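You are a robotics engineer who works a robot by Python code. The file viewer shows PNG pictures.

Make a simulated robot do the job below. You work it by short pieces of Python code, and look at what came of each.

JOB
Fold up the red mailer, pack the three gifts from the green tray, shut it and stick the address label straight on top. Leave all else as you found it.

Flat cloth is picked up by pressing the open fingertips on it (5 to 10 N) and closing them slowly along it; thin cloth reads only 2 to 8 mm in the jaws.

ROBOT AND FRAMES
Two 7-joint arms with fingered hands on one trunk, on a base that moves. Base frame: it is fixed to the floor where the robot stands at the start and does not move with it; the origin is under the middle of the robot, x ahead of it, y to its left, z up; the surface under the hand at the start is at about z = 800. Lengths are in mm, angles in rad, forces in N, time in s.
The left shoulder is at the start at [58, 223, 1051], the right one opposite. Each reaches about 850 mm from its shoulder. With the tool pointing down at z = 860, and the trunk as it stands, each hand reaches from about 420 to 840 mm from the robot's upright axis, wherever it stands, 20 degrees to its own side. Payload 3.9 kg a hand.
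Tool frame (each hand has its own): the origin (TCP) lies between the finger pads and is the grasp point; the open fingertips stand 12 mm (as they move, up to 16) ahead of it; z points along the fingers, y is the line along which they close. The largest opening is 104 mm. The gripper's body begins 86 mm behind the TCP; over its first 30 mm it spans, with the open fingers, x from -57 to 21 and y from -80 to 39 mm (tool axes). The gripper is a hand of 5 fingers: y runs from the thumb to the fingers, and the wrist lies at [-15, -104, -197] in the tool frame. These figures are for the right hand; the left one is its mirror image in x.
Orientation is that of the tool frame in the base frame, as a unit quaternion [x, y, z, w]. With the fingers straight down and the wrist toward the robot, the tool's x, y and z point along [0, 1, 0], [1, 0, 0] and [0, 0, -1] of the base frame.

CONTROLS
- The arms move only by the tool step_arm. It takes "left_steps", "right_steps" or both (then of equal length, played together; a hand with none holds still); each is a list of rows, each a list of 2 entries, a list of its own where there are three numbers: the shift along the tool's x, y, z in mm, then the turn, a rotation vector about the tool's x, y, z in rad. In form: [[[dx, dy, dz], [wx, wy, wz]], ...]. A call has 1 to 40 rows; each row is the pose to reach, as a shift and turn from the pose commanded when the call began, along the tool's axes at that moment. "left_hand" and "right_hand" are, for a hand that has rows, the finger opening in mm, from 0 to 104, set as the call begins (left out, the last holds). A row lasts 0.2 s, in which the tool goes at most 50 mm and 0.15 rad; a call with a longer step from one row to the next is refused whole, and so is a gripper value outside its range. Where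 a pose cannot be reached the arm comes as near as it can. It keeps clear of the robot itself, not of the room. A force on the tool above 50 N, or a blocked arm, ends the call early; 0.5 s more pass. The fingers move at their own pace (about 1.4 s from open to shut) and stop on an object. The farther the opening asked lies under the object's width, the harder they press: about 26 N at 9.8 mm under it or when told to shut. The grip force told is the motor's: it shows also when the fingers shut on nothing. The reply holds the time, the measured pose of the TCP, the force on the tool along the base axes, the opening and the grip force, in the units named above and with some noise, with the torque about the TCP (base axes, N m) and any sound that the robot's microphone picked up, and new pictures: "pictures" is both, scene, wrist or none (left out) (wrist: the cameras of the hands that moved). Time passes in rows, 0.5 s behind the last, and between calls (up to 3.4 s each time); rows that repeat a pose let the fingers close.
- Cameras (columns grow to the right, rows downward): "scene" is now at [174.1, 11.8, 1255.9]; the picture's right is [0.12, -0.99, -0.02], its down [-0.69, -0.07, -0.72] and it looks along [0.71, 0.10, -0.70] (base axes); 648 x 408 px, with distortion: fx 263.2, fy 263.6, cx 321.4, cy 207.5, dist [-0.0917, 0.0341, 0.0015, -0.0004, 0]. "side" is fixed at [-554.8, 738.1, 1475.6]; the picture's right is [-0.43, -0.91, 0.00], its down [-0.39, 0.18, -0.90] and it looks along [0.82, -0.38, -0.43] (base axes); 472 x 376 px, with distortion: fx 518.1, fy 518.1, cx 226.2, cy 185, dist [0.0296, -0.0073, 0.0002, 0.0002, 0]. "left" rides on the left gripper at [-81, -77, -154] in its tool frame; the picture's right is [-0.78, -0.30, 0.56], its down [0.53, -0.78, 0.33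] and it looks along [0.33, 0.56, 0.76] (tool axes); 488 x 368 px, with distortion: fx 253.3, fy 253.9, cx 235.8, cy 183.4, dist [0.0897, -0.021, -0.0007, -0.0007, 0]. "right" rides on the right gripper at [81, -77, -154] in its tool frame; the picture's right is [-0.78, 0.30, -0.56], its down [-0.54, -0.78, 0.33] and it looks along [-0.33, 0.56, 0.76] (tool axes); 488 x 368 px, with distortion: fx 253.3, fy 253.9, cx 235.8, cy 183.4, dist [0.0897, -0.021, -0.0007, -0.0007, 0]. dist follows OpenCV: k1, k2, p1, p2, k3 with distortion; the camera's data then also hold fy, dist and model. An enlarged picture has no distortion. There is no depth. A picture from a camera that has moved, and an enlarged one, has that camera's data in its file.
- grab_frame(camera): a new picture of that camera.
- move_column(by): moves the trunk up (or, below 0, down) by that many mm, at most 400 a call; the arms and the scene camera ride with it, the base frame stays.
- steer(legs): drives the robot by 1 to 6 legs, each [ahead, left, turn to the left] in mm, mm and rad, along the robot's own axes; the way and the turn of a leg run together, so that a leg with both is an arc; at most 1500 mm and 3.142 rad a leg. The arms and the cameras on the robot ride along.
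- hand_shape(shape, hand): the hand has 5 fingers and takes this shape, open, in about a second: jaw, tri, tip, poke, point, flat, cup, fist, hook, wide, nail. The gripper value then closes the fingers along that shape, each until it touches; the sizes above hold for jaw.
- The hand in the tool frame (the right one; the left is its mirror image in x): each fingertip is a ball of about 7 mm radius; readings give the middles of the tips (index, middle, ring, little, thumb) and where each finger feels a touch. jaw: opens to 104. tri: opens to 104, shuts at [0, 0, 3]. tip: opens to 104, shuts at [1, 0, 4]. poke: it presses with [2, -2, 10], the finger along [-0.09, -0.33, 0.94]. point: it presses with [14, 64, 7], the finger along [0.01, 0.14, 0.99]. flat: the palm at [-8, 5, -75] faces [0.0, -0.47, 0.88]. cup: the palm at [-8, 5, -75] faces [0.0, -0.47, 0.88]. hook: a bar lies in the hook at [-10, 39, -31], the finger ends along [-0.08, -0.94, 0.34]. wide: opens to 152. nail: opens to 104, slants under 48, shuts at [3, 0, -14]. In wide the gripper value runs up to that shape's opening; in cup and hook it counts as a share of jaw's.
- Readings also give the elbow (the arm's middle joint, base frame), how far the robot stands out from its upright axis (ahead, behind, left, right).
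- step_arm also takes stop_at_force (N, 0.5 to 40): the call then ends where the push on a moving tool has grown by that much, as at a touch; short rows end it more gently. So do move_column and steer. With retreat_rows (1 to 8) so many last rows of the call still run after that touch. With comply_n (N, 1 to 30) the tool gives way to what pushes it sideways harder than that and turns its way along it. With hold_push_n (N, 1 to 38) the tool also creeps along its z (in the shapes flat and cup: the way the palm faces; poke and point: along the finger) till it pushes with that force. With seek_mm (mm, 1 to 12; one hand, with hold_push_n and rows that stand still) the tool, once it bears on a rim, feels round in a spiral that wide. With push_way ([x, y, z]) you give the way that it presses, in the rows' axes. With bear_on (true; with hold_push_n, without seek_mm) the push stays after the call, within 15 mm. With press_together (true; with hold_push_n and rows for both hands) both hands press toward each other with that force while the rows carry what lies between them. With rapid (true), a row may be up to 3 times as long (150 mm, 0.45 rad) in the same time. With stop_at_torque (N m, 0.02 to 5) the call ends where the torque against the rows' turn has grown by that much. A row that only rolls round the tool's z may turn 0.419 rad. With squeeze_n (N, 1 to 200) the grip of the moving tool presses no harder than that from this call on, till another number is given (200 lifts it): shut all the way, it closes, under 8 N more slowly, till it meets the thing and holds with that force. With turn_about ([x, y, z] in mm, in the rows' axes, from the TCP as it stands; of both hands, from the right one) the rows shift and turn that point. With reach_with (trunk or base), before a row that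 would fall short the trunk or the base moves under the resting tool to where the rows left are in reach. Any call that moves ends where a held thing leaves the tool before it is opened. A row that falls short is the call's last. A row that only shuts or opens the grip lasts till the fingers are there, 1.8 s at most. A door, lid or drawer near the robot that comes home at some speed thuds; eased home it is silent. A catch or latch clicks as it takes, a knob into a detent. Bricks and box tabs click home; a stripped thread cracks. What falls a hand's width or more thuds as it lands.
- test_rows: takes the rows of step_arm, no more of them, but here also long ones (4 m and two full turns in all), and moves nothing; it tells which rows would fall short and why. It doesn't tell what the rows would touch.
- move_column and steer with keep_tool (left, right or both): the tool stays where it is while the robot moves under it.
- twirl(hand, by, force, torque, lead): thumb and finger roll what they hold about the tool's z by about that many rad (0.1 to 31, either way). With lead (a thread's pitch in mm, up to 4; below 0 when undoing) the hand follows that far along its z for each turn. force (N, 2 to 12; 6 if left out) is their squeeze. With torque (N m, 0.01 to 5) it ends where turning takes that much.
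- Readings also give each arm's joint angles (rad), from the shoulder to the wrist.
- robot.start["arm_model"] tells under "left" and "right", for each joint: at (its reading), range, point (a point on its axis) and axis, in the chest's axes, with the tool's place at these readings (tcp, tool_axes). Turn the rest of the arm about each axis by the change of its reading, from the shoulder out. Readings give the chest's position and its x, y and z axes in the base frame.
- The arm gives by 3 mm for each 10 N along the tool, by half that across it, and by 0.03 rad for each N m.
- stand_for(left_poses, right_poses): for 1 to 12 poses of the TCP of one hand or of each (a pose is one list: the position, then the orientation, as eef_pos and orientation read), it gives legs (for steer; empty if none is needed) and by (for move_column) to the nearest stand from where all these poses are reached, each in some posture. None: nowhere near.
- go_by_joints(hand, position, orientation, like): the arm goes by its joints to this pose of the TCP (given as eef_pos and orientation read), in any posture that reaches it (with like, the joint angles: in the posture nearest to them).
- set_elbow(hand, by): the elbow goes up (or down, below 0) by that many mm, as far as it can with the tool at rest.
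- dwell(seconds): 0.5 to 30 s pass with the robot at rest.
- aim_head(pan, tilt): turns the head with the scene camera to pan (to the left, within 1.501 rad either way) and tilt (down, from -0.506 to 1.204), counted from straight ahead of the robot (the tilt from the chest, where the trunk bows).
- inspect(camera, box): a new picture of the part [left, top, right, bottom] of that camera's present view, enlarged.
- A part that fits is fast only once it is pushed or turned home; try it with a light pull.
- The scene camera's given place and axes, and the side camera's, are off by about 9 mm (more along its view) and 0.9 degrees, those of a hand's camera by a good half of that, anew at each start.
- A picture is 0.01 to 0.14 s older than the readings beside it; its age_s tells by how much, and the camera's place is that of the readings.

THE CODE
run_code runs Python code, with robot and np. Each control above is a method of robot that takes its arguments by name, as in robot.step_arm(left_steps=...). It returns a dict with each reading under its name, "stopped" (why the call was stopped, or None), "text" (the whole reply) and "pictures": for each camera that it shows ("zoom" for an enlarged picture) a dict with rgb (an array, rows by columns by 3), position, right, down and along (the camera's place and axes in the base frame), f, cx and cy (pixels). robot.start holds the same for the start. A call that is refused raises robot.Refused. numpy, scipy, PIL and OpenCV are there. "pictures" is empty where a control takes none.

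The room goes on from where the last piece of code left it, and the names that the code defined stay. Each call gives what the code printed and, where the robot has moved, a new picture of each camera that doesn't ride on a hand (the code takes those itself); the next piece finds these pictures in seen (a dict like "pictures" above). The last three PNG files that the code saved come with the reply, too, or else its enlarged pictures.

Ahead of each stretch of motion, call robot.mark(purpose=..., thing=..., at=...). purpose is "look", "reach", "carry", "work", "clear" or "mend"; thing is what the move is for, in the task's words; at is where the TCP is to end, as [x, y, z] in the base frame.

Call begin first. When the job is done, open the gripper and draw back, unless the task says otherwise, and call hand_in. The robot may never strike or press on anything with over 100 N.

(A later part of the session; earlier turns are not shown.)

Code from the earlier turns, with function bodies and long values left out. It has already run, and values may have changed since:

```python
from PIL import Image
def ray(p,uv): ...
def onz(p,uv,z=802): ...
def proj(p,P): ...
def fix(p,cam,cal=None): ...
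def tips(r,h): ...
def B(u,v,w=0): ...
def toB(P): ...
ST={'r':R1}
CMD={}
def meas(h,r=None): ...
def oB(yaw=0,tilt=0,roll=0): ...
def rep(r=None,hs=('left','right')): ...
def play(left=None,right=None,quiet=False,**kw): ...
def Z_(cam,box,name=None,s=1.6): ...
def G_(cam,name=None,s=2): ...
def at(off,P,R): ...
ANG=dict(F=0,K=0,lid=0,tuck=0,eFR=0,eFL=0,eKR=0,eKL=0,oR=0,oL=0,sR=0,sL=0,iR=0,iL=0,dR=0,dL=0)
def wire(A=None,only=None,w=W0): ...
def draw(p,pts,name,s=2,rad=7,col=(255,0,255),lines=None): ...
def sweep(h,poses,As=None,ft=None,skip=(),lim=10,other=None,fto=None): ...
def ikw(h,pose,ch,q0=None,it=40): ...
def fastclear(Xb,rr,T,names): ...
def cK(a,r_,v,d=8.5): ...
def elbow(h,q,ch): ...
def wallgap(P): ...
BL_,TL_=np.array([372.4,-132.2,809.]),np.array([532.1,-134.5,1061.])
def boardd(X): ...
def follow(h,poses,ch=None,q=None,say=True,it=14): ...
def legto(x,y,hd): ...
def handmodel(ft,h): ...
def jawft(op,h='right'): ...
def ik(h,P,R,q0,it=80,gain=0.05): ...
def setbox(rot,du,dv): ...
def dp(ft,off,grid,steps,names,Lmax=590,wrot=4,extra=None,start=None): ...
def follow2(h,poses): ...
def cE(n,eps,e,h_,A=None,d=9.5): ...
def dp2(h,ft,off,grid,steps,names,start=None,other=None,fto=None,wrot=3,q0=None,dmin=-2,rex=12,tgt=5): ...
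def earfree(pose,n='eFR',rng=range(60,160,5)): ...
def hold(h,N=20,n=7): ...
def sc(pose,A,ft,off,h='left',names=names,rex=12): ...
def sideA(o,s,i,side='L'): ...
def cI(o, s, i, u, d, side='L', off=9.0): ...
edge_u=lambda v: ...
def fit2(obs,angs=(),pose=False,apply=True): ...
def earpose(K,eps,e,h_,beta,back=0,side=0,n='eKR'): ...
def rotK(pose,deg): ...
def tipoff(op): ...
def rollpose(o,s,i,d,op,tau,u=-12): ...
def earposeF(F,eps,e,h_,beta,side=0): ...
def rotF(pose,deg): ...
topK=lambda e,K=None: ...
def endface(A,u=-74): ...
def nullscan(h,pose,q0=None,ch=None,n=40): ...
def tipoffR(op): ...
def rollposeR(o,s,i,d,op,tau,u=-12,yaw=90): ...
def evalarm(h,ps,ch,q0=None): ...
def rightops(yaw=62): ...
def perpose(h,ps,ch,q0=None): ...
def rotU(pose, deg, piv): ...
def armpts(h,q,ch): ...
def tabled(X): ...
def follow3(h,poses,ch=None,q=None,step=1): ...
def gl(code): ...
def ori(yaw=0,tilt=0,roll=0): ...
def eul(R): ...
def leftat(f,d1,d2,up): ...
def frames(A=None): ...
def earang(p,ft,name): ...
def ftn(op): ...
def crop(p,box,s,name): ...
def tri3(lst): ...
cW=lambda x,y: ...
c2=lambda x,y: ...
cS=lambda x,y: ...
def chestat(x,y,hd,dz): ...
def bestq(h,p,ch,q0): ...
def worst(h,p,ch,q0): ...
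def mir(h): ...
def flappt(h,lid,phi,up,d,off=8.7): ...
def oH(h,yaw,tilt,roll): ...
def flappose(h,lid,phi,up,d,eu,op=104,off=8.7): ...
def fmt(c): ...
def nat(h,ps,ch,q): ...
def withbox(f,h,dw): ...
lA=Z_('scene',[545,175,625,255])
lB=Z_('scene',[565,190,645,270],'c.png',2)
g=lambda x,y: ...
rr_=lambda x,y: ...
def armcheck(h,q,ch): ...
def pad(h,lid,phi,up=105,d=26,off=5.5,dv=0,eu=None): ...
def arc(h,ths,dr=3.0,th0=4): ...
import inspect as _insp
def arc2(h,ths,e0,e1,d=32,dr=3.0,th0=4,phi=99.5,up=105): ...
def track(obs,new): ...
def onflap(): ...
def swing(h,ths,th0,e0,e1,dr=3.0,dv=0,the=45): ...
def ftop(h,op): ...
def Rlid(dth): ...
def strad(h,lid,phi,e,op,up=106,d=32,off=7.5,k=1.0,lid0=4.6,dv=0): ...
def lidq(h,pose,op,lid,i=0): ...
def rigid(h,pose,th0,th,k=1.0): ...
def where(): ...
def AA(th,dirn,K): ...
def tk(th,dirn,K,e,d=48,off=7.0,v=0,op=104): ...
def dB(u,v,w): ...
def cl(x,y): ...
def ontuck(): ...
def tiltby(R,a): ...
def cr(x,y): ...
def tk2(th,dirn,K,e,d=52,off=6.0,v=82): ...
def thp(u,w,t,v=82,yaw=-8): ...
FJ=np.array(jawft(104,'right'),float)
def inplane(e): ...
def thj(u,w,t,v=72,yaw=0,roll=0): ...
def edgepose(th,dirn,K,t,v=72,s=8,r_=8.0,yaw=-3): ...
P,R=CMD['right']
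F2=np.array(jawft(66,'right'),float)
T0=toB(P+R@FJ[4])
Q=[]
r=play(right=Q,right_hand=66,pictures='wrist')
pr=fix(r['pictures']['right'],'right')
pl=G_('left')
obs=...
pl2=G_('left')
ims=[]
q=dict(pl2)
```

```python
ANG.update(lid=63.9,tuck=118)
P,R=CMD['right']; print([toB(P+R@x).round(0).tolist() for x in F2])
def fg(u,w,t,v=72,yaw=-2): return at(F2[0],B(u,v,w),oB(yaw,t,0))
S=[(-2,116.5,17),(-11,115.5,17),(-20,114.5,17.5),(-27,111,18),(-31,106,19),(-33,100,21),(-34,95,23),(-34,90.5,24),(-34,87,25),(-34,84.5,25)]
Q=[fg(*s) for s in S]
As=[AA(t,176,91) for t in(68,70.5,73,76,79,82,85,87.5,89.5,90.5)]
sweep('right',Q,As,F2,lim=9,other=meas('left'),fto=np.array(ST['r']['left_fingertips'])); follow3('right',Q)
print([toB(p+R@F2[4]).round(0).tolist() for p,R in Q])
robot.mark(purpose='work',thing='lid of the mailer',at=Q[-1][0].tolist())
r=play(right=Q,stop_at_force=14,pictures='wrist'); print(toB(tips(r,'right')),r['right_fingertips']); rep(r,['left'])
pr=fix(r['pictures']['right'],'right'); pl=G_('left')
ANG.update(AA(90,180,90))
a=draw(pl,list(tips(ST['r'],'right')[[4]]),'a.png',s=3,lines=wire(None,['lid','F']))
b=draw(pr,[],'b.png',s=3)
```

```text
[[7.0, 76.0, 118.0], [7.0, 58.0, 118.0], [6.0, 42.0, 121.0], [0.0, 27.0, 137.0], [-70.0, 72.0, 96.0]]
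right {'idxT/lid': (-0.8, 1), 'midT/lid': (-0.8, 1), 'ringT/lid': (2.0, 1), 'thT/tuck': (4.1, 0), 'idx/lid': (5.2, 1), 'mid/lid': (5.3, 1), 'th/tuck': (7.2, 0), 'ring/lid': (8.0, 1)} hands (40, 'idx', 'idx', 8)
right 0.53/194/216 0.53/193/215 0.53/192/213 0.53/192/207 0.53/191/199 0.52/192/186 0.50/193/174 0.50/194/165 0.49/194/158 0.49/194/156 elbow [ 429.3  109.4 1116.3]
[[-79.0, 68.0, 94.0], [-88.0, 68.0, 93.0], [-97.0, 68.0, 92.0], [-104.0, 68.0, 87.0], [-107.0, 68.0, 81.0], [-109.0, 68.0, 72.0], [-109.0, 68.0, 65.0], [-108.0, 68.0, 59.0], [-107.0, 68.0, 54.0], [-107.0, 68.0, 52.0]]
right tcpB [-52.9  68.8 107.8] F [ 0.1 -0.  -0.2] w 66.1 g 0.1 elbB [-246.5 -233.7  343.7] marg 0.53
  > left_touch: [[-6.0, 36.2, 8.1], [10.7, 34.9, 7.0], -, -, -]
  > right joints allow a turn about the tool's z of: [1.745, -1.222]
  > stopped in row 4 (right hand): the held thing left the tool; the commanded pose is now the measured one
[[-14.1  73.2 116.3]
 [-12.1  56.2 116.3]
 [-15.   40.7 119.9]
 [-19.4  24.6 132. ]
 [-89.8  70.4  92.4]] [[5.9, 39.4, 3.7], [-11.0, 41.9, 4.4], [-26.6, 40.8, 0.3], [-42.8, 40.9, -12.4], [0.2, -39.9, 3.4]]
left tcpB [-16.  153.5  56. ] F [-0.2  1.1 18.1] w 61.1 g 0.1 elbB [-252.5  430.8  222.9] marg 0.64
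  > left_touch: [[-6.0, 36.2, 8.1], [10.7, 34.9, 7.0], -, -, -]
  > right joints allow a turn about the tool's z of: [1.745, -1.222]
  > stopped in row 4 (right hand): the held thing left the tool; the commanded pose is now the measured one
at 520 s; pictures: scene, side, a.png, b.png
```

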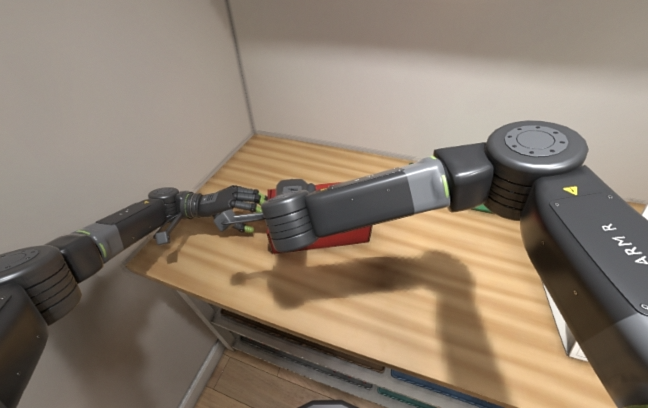

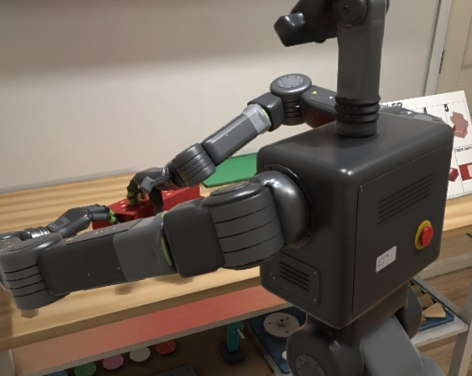

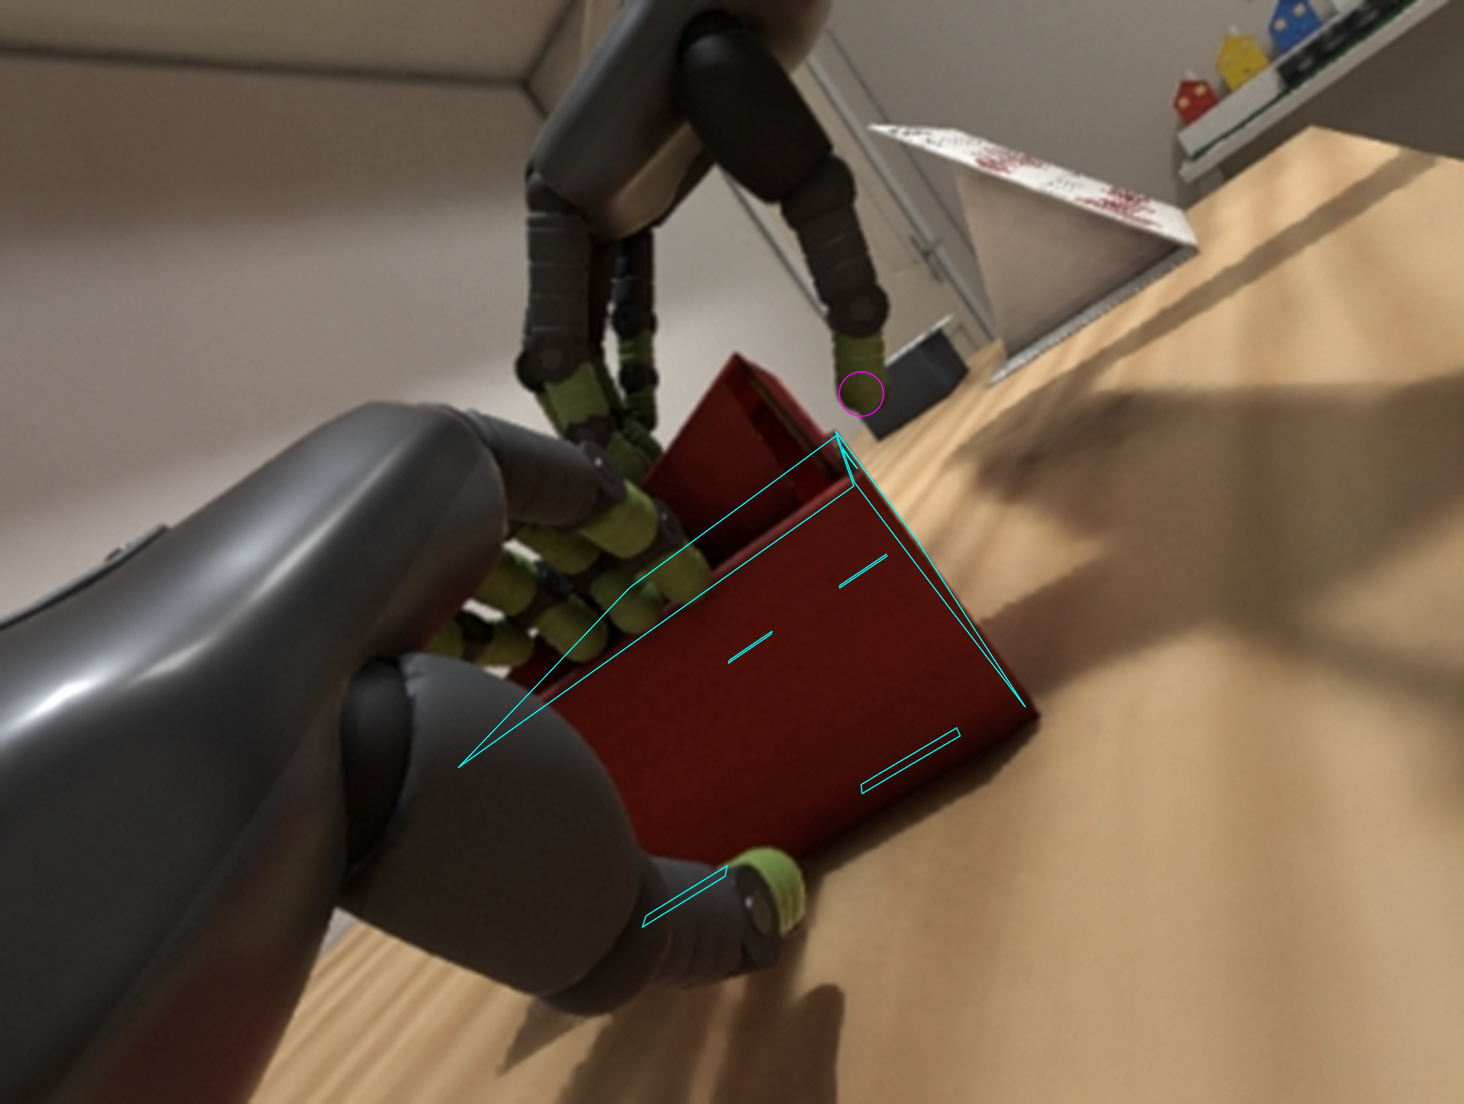

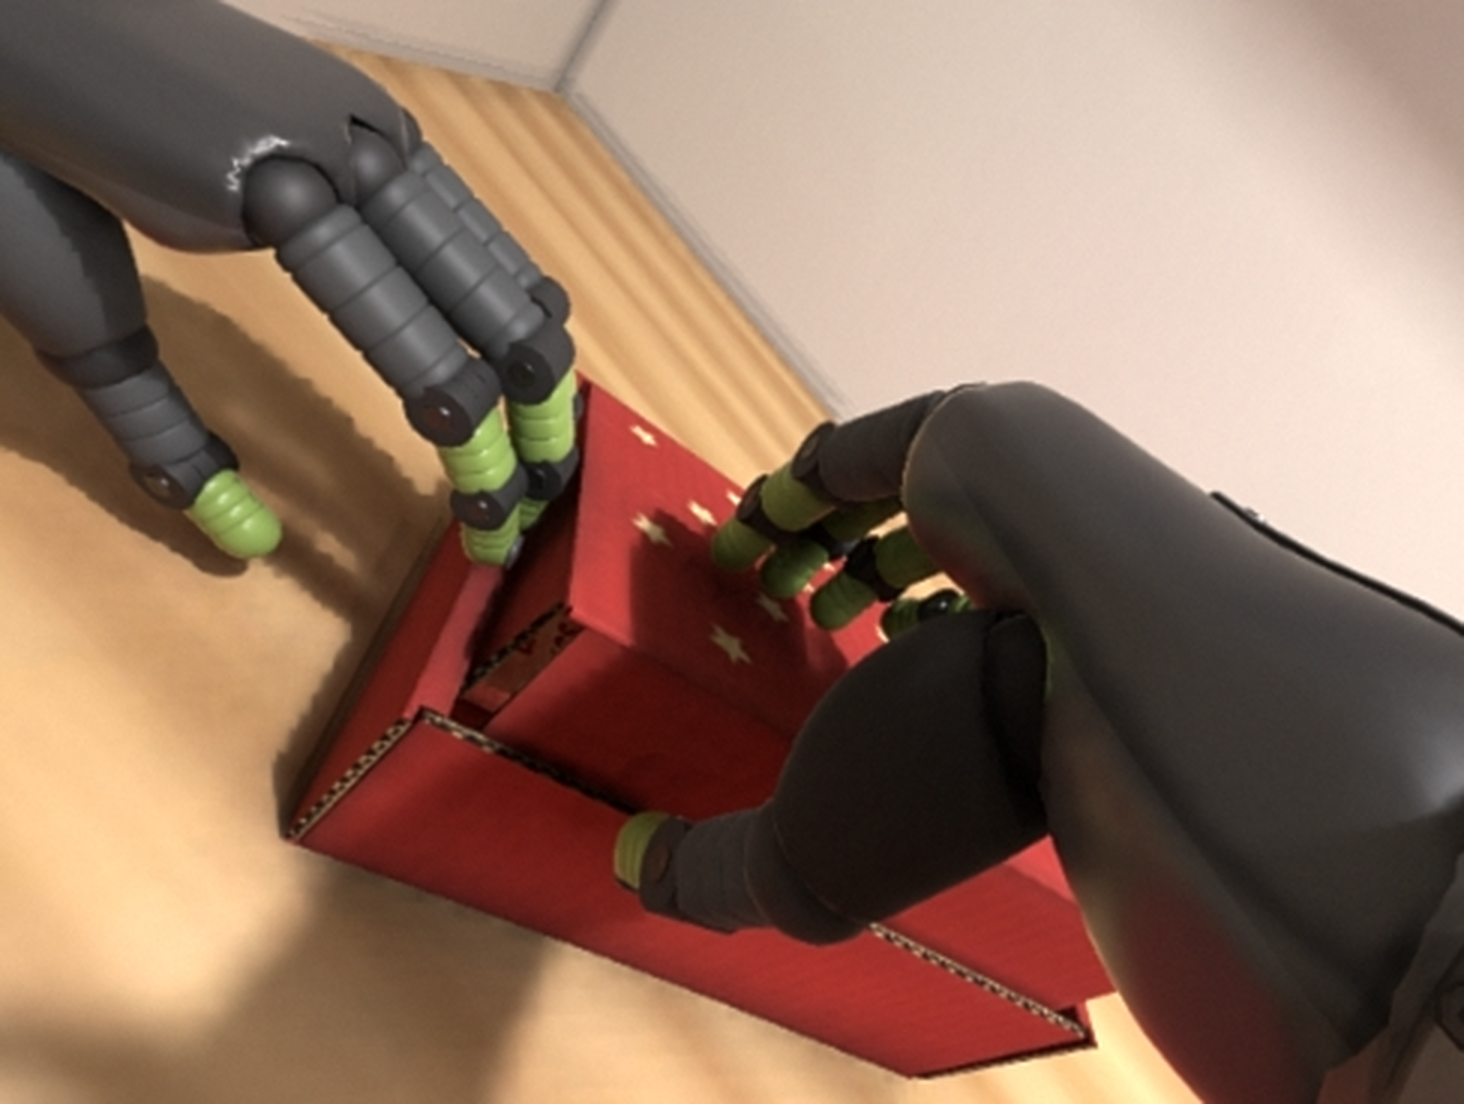

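```python
S=[(-20,114.5,17.5),(-28,111,18),(-33,106,19),(-36,100,21),(-37,95,23),(-37,90.5,24),(-37,87,25),(-37,84.5,25),(-37,82,25)]
Q=[fg(*s) for s in S]
r=play(right=Q,stop_at_force=12,pictures='wrist'); print(toB(tips(r,'right')),r['right_fingertips']); rep(r,['left'])
pr=fix(r['pictures']['right'],'right'); pl=G_('left')
a=draw(pl,list(tips(ST['r'],'right')[[4]]),'a.png',s=3,lines=wire(None,['lid','F']))
b=draw(pr,[],'b.png',s=3)
```

```text
right tcpB [-74.1  66.7  72.6] F [-0.3  1.4  1.2] w 64.9 g 0.0 elbB [-241.6 -226.1  317.3] marg 0.48
  > left_touch: [[-6.7, 36.7, 7.8], [11.4, 34.6, 7.1], -, -, -]
  > right_touch: [-, [-10.4, 38.6, 12.3], -, -, -]
  > right joints allow a turn about the tool's z of: [1.396, -3.142]
[[ -36.7   71.3   86. ]
 [ -37.9   55.1   85.6]
 [ -38.    38.8   89.8]
 [ -45.1   23.9   99.2]
 [-109.9   67.2   52.5]] [[5.9, 39.4, 3.7], [-10.3, 38.6, 3.8], [-26.6, 40.8, 0.3], [-41.8, 38.9, -11.0], [-0.8, -41.0, 2.9]]
left tcpB [-16.2 153.7  55.9] F [ 1.1 -0.  18.1] w 61.4 g 0.1 elbB [-250.3  431.1  225.3] marg 0.64
  > left_touch: [[-6.7, 36.7, 7.8], [11.4, 34.6, 7.1], -, -, -]
  > right_touch: [-, [-10.4, 38.6, 12.3], -, -, -]
  > right joints allow a turn about the tool's z of: [1.396, -3.142]
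at 523 s; pictures: scene, side, a.png, b.png
```

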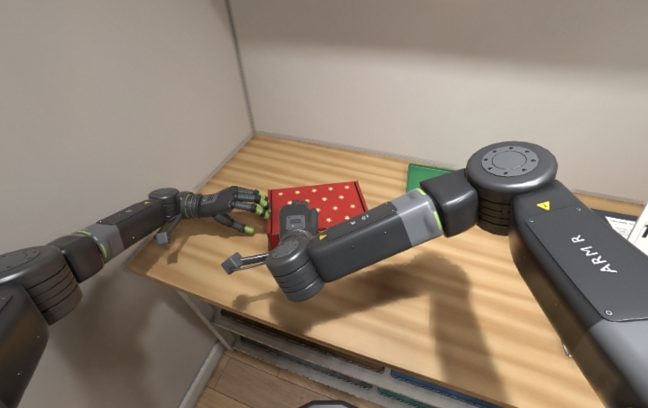

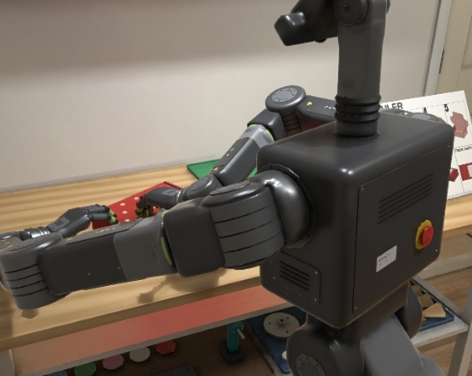

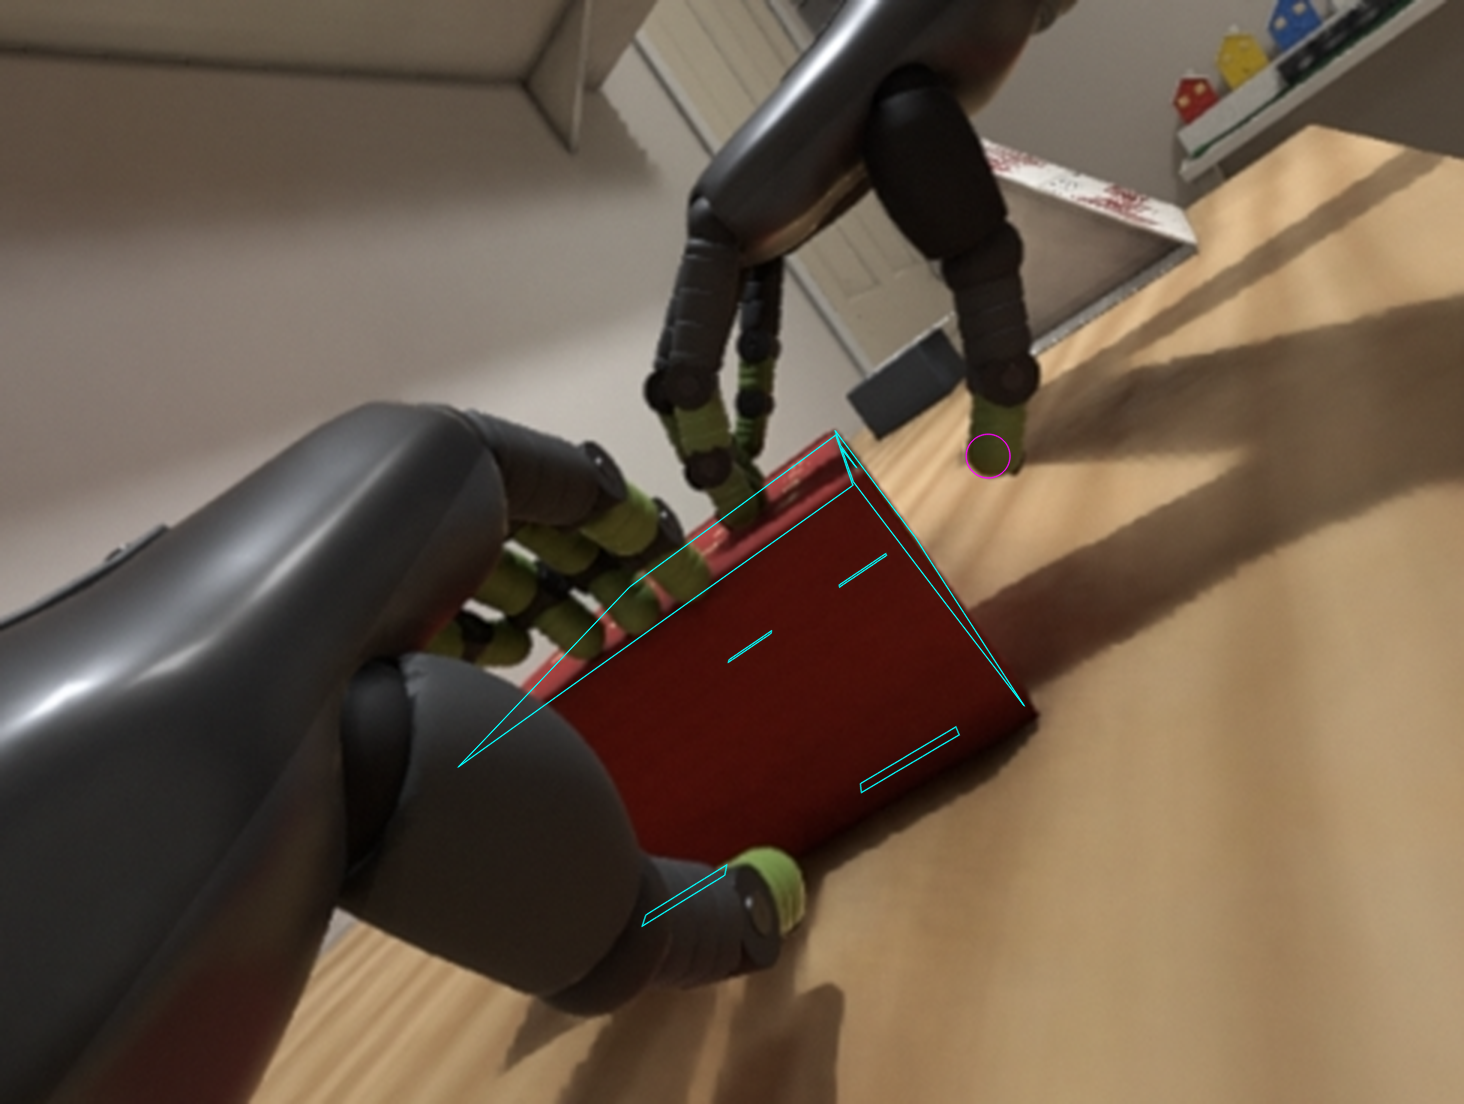

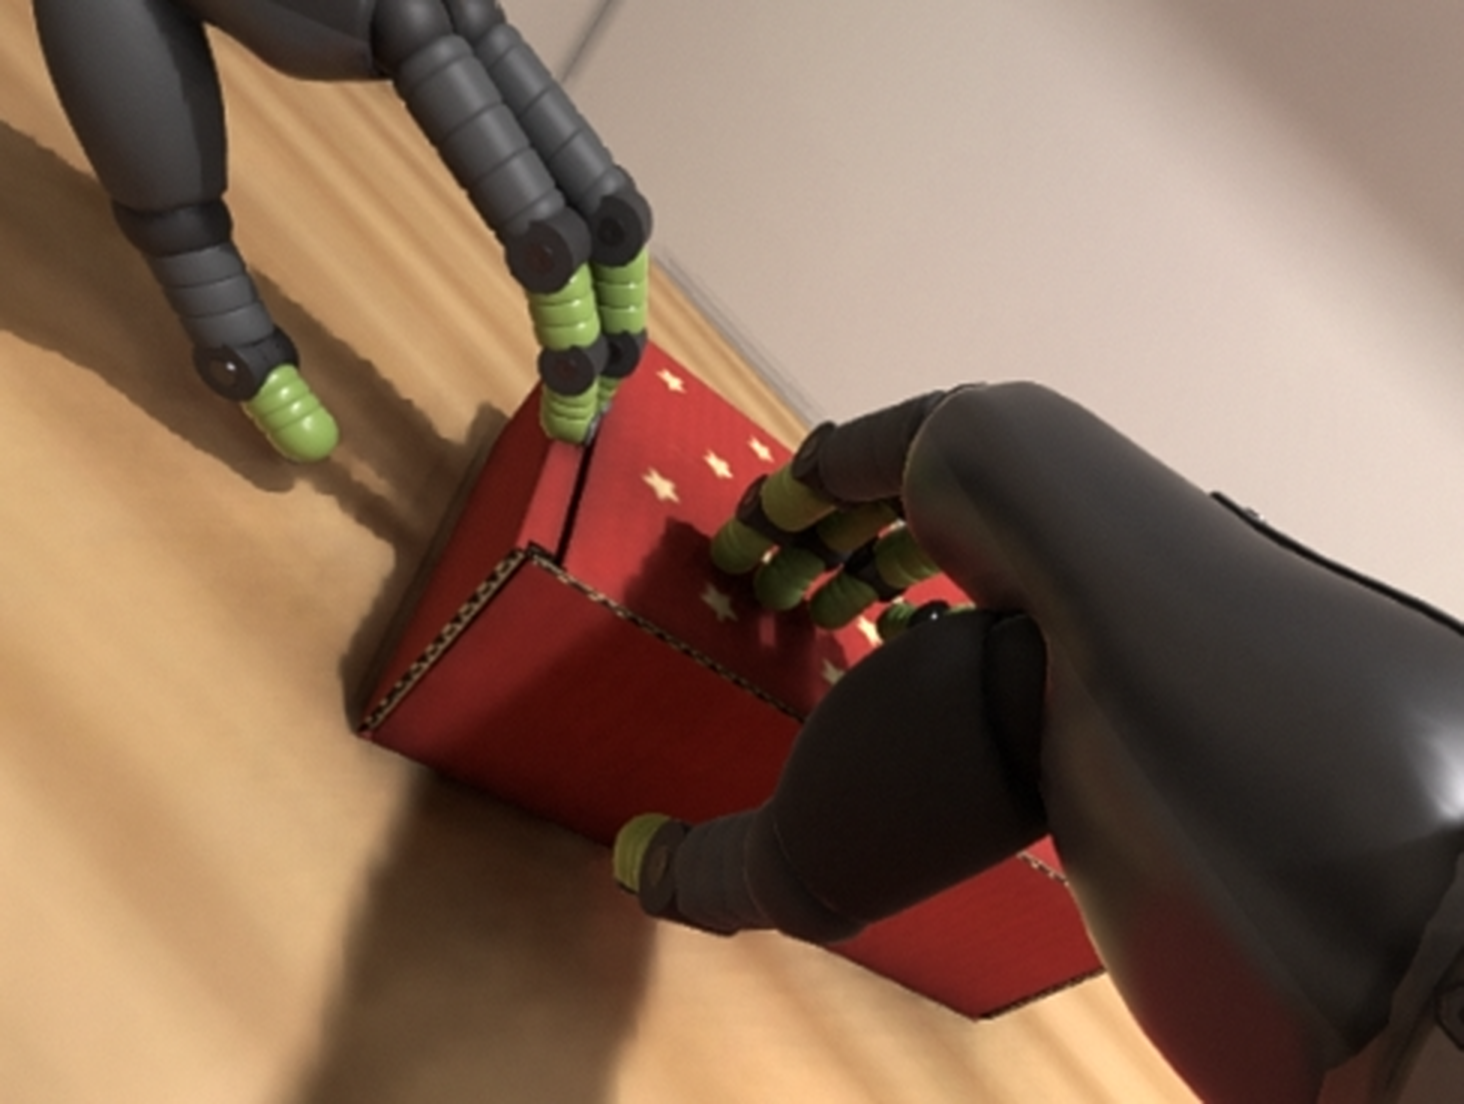

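```python
Q=[fg(-37,80,25),fg(-37,78,25),fg(-37,76.5,25)]
r=play(right=Q,stop_at_force=6,pictures='wrist'); print(toB(tips(r,'right')))
pr=fix(r['pictures']['right'],'right'); b=draw(pr,[],'b.png',s=3)
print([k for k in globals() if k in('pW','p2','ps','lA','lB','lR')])
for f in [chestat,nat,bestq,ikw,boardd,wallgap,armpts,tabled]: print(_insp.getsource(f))
```

```text
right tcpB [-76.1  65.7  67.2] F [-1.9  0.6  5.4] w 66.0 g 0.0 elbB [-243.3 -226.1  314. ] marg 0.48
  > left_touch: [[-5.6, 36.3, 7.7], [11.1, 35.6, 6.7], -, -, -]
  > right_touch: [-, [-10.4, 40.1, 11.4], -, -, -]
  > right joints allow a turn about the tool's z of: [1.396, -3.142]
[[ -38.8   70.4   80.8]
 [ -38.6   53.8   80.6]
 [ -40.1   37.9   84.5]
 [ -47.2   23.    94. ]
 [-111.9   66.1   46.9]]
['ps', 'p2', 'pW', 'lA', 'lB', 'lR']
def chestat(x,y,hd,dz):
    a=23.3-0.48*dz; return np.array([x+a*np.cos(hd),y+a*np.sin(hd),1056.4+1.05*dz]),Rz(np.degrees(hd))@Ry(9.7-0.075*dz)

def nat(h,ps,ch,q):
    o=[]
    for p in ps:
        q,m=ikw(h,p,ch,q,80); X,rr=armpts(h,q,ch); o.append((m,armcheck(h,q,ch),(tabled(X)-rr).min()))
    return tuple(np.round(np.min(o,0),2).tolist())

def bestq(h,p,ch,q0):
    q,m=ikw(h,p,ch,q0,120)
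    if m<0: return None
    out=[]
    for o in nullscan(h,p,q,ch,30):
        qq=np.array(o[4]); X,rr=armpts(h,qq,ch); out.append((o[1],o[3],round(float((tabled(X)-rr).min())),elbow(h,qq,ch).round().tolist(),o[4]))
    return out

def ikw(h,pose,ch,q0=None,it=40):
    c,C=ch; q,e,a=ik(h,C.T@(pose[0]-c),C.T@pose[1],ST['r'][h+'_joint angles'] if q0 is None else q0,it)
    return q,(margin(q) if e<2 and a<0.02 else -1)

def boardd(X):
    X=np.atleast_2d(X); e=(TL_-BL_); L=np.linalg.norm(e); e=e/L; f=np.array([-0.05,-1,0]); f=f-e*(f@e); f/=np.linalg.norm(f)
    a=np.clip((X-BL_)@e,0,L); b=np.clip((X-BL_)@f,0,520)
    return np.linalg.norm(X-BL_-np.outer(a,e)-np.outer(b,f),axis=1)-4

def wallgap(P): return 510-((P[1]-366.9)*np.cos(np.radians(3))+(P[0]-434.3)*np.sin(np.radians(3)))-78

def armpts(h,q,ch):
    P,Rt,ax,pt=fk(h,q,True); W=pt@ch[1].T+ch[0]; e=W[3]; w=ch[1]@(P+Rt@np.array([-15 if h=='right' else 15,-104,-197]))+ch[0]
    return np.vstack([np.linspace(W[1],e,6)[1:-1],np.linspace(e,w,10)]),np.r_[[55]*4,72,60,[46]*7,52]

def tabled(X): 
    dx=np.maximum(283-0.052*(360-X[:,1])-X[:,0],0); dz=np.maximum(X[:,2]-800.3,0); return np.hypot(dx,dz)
at 524 s; pictures: scene, side, b.png
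```

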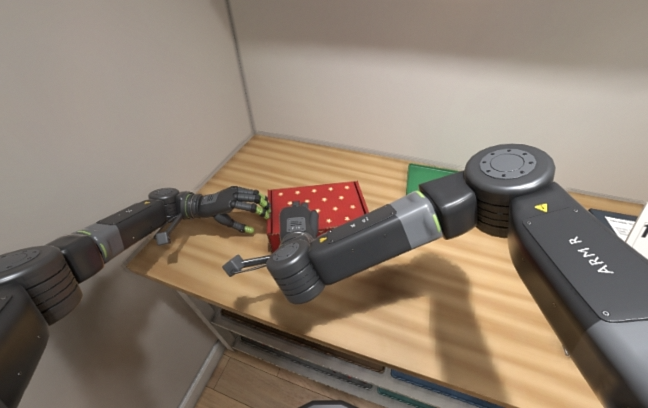

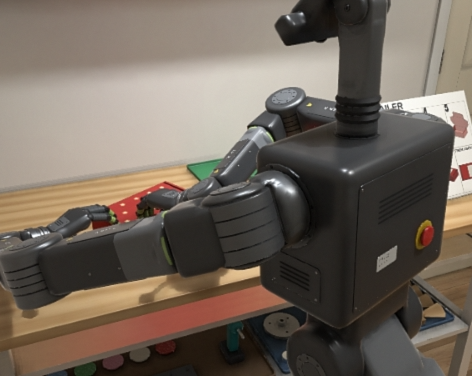

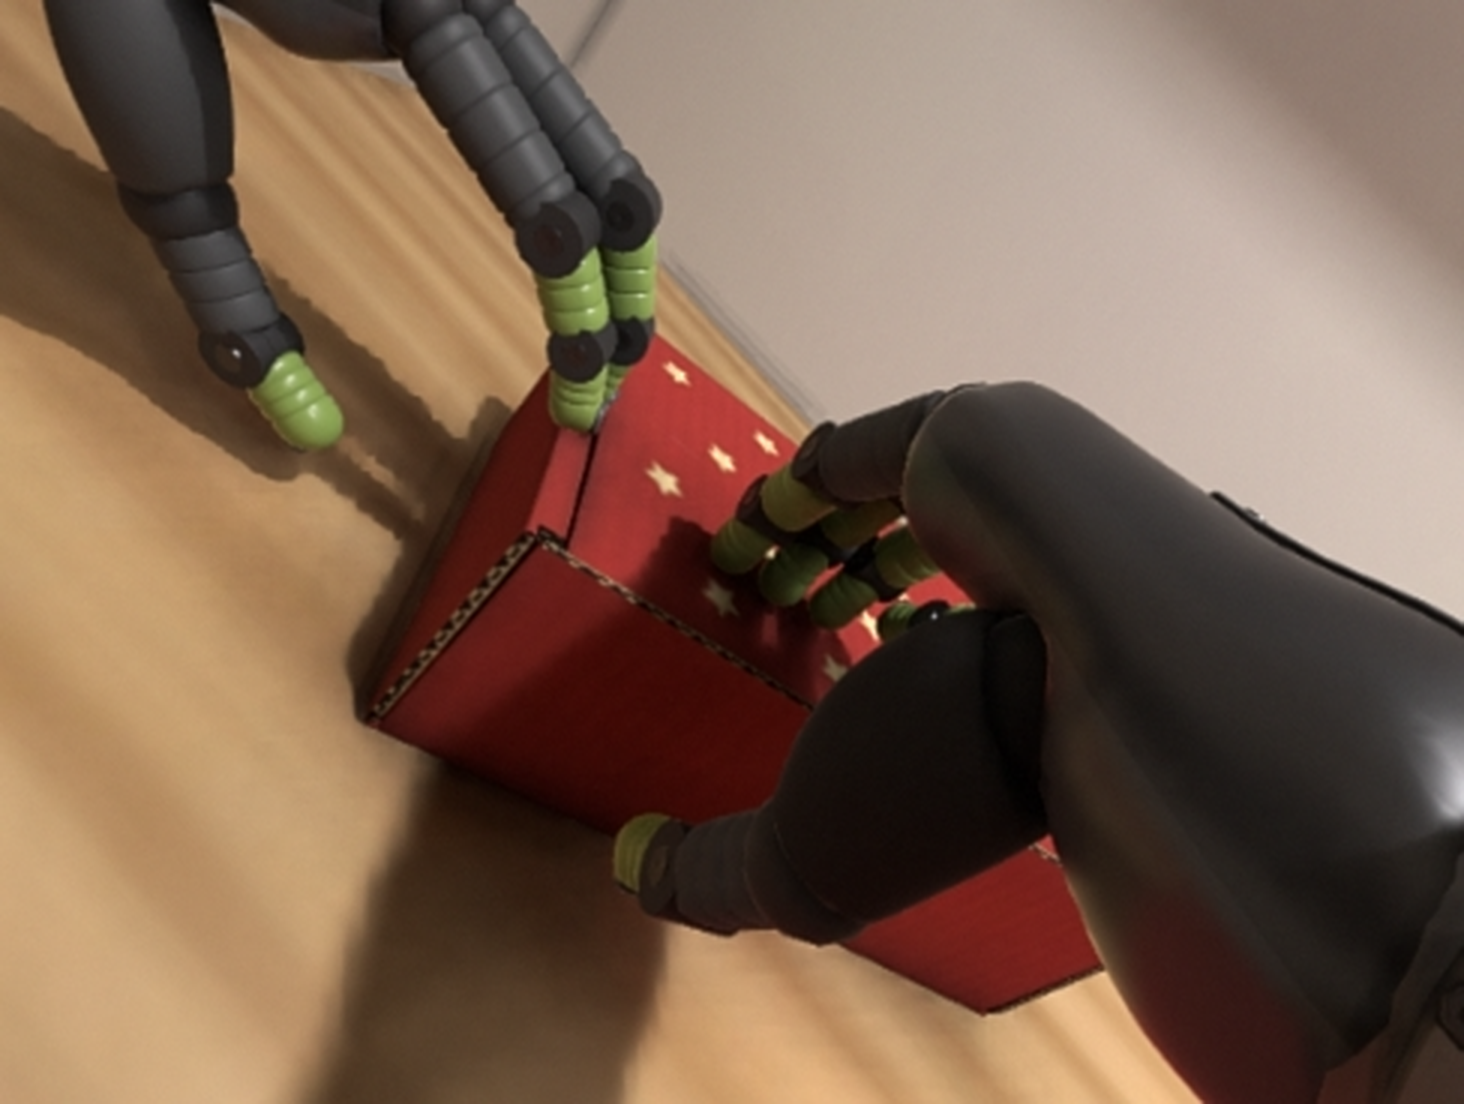

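```python
for k in('pW','p2','lA','lB','lR'):
    x=globals()[k]
    print(k,type(x),(x['rgb'].shape,np.round(x['position']),round(x['f'])) if isinstance(x,dict) else x)
pics=[k for k,x in globals().items() if isinstance(x,dict) and 'rgb' in x and 'position' in x]
Lc=np.array([660,-320,877.])
for k in pics:
    x=globals()[k]
    try:
        d=(Lc-x['position'])@x['along']; uv=proj(x,Lc)[0]
        if d>0 and 0<uv[0]<x['rgb'].shape[1] and 0<uv[1]<x['rgb'].shape[0]: print(k,np.round(x['position']),'px/mm %.2f'%(x['f']/np.linalg.norm(Lc-x['position'])),uv.round())
    except Exception as e: pass
```

```text
pW <class 'dict'> ((368, 488, 3), array([203., 422., 967.]), 253)
Traceback (most recent call last):
  File "code310", line 3, in <module>
    print(k,type(x),(x['rgb'].shape,np.round(x['position']),round(x['f'])) if isinstance(x,dict) else x)
                     ~^^^^^^^
KeyError: 'rgb'
at 524 s; pictures: none, as the robot has not moved
```

```python
pics=[k for k,x in list(globals().items()) if isinstance(x,dict) and 'rgb' in x and 'position' in x]
Lc=np.array([660,-320,877.])
for k in pics:
    x=globals()[k]
    try:
        d=(Lc-x['position'])@x['along']; uv=proj(x,Lc)[0]
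        if d>0 and 0<uv[0]<x['rgb'].shape[1] and 0<uv[1]<x['rgb'].shape[0]: print(k,np.round(x['position']),'px/mm %.2f'%(x['f']/np.linalg.norm(Lc-x['position'])),uv.round(),x['rgb'].shape)
    except Exception as e: pass
print(BL_,TL_)
```

```text
zs [-549.  736. 1481.] px/mm 0.95 [127. 241.] (376, 472, 3)
pl [367. 674. 902.] px/mm 0.24 [302. 114.] (368, 488, 3)
q [368. 674. 902.] px/mm 0.24 [302. 114.] (368, 488, 3)
zt3 [ 240.  292. 1242.] px/mm 0.53 [442. 151.] (372, 488, 3)
scf [  27.  360. 1335.] px/mm 0.25 [530. 182.] (408, 648, 3)
ps [ 128.  270. 1336.] px/mm 0.29 [636. 237.] (408, 648, 3)
r1f [ 238.  290. 1241.] px/mm 0.31 [376. 217.] (368, 488, 3)
pl2 [368. 674. 902.] px/mm 0.24 [302. 114.] (368, 488, 3)
pW [203. 422. 967.] px/mm 0.29 [371.  46.] (368, 488, 3)
pS [-549.  736. 1481.] px/mm 0.30 [363. 147.] (376, 472, 3)
zh [  85.  237. 1336.] px/mm 0.79 [526. 208.] (411, 648, 3)
lA [  91.  240. 1335.] px/mm 1.38 [466. 239.] (411, 648, 3)
lB [ 129.  271. 1335.] px/mm 1.38 [575. 238.] (411, 648, 3)
pd [-549.  736. 1481.] px/mm 0.30 [363. 147.] (376, 472, 3)
[ 372.4 -132.2  809. ] [ 532.1 -134.5 1061. ]
at 524 s; pictures: none, as the robot has not moved
```

```python
Image.fromarray(lA['rgb']).resize((1296,822),Image.LANCZOS).save('a.png')
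Image.fromarray(lB['rgb']).resize((1296,822),Image.LANCZOS).save('b.png')
lS=Z_('left',[270,90,350,150],'c.png',2.8)
```

```text
at 524 s; pictures: a.png, b.png, c.png
```

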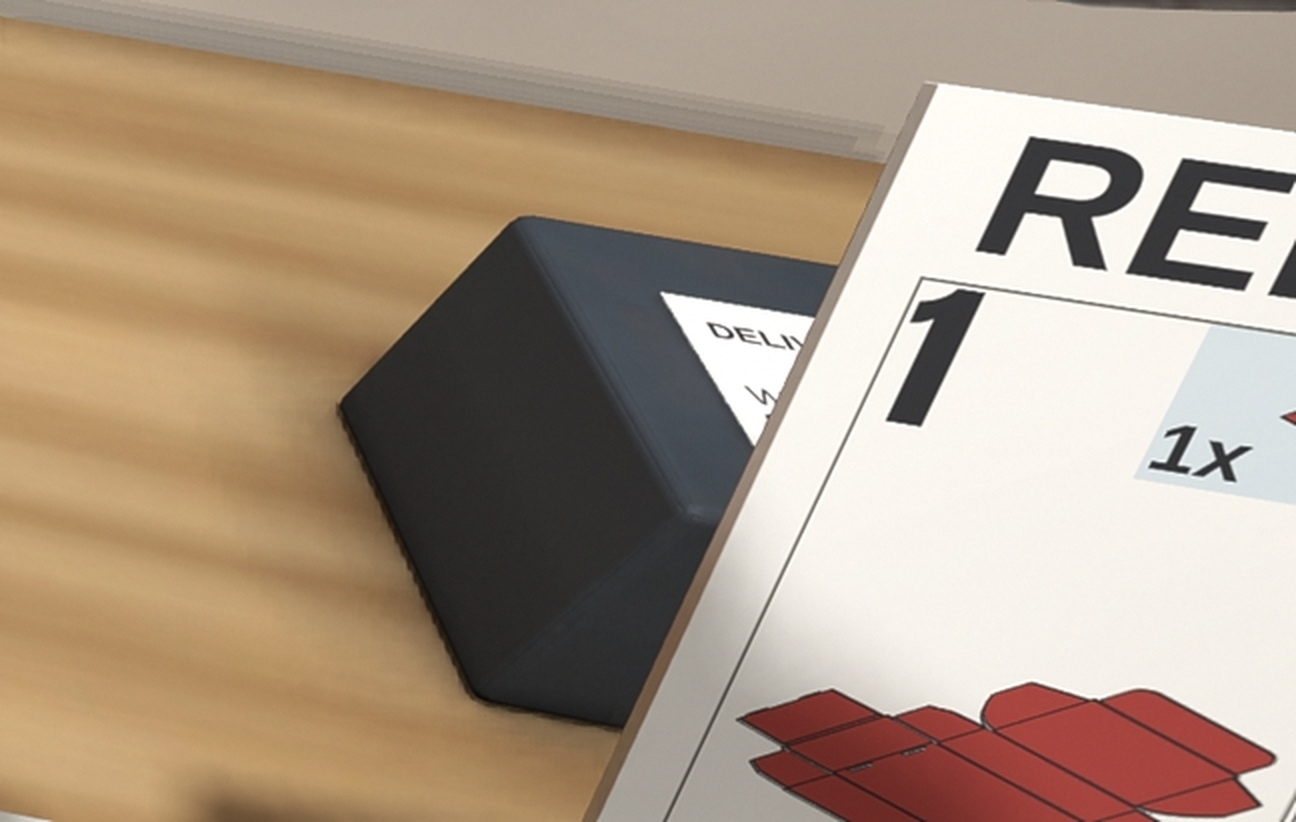

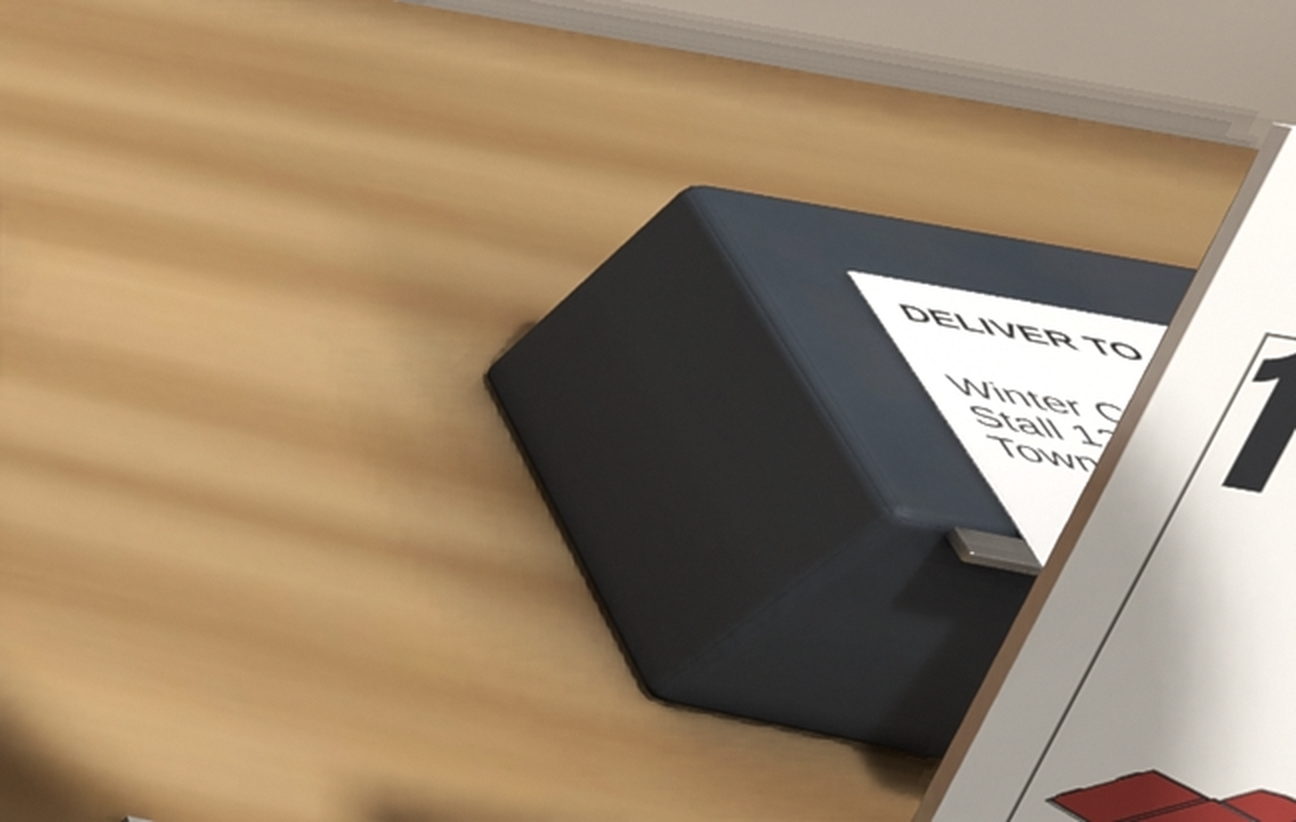

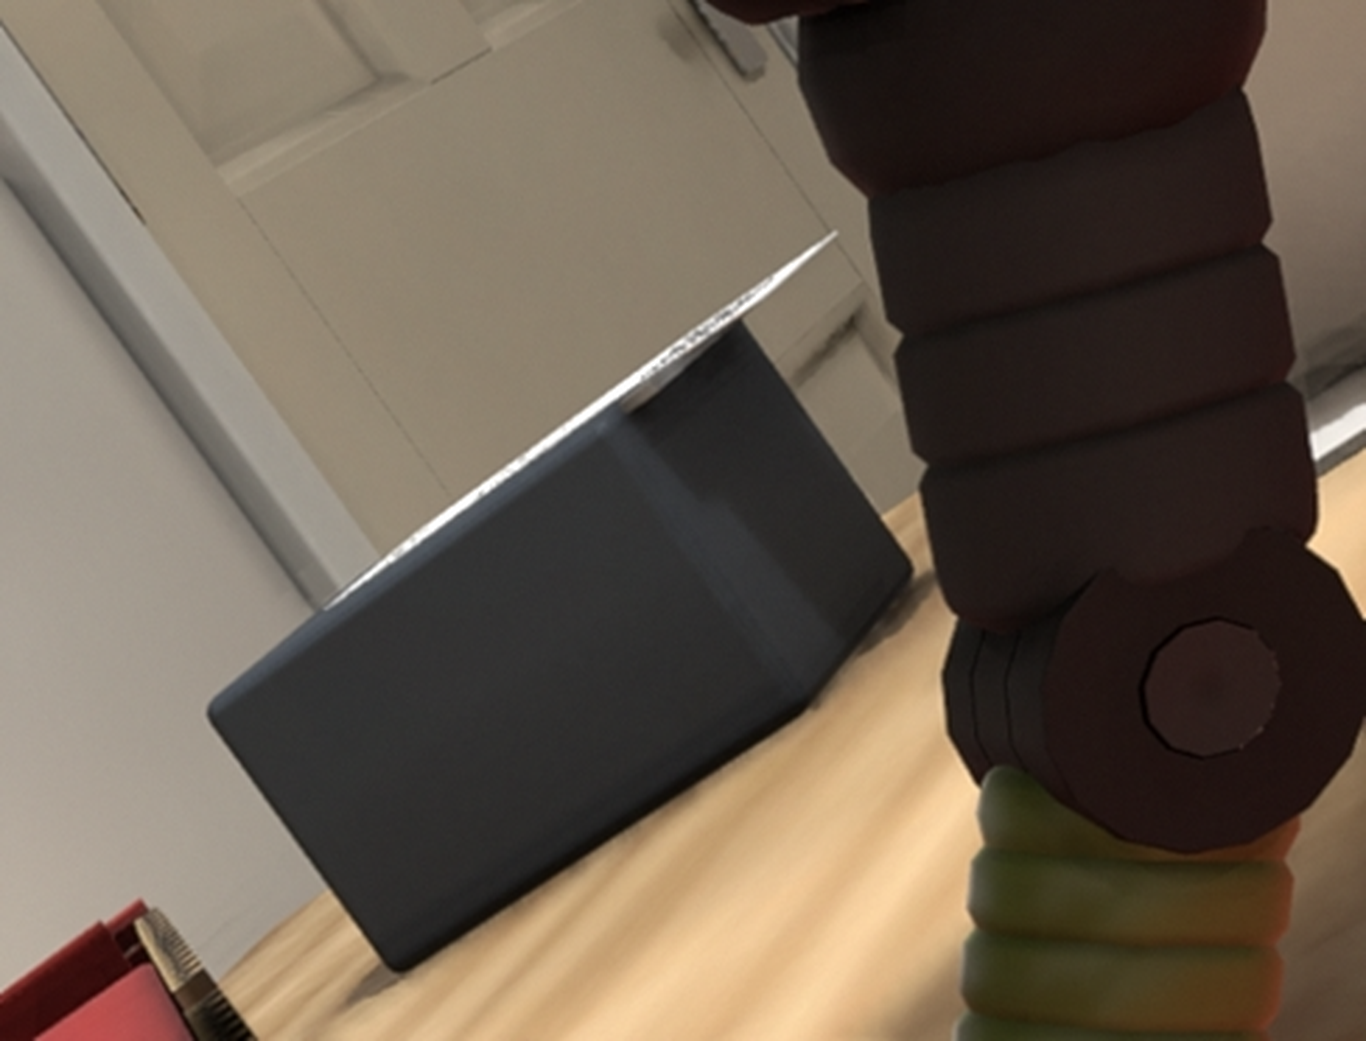

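```python
print(ST['r']['text'])
def T2(a,ua,b,ub):
    A_=np.zeros((3,3));y=np.zeros(3);L=[]
    for p,uv in((a,ua),(b,ub)):
        v=ray(p,np.array(uv,float)); M=np.eye(3)-np.outer(v,v); A_+=M; y+=M@p['position']; L.append((p['position'],M))
    X=np.linalg.solve(A_,y); return X.round(1),round(float(np.linalg.norm(L[0][1]@(X-L[0][0]))),1)
s=2.8
for n,a,b in[('BLT',(208,712),(695,187)),('BLB',(398,973),(488,376)),('FLB',(810,705),(655,697)),('FLT',(612,418),(892,514)),('labelBL',(322,610),(847,271))]:
    print(n,T2(lS,np.array(a)/s,lB,np.array(b)/2))
for n,a in[('BLB',(398,973)),('FLB',(810,705)),('FRB',(913,572))]: print(n,onz(lS,np.array(a)/s,800.3))
for n,a in[('BLB',(488,376)),('FLB',(655,697))]: print(n,onz(lB,np.array(a)/2,800.3))
```

```text
t: 524.0
left_eef_pos: [491.5, 546.3, 855.9]
left_orientation: [0.901, 0.132, 0.064, 0.408]
left_force: [0.2, 0.9, 17.7]
left_still pressing with: 18
left_moment: [-0.51, -0.16, 0.0]
left_gripper_width: 61.4
left_grip_force: 0.1
left_shape: jaw
left_fingertips: [[-6.3, 38.5, 3.4], [10.7, 37.6, 3.8], [28.0, 39.9, 1.2], [42.1, 40.7, -12.0], [-0.1, -38.6, 2.9]]
left_touch: [[-5.6, 36.3, 7.7], [11.1, 35.6, 6.7], -, -, -]
left_joint angles: [1.213, 0.675, -1.515, 0.846, -0.112, 1.363, 1.189]
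left_elbow: [168.4, 711.2, 1025.3]
right_eef_pos: [470.7, 442.1, 867.2]
right_orientation: [0.553, 0.803, 0.181, 0.126]
right_force: [-2.0, -0.2, 5.4]
right_moment: [0.06, -0.25, 0.01]
right_gripper_width: 66.0
right_grip_force: 0.0
right_shape: jaw
right_fingertips: [[5.9, 39.4, 3.7], [-10.7, 40.0, 4.2], [-26.6, 40.8, 0.3], [-41.8, 38.9, -11.0], [-0.8, -41.0, 2.9]]
right_touch: [-, [-10.4, 40.1, 11.4], -, -, -]
right_joint angles: [1.602, 0.098, -1.962, 1.859, 0.342, -1.529, 1.96]
right_elbow: [429.9, 108.3, 1114.0]
right joints allow a turn about the tool's z of: [1.396, -3.142]
trunk travel left (down, up): [-250.0, 141.0]
robot x, y, heading: [22.8, 236.5, 0.287]
stands out: [602.0, 394.0, 477.0, 304.0]
chest position: [10.0, 234.6, 1137.4]
chest axes: [[0.9573, 0.2803, -0.0712], [-0.2811, 0.9597, -0.0012], [0.068, 0.0211, 0.9975]]
head pan, tilt: [0.0, 0.719]
stops so far: 1
BLT (array([ 745.5, -272. ,  871.2]), 0.8)
BLB (array([ 744.7, -271.1,  798.9]), 0.7)
FLB (array([ 637.5, -268. ,  799.1]), 1.4)
FLT (array([ 636.1, -265.4,  872.1]), 1.7)
labelBL (array([ 717.7, -290.1,  874.2]), 0.9)
BLB [ 737.8 -255.1  800.3]
FLB [ 631.2 -250.1  800.3]
FRB [ 628.  -362.   800.3]
BLB [ 744.2 -270.   800.3]
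FLB [ 638.2 -267.4  800.3]
at 524 s; pictures: none, as the robot has not moved
```

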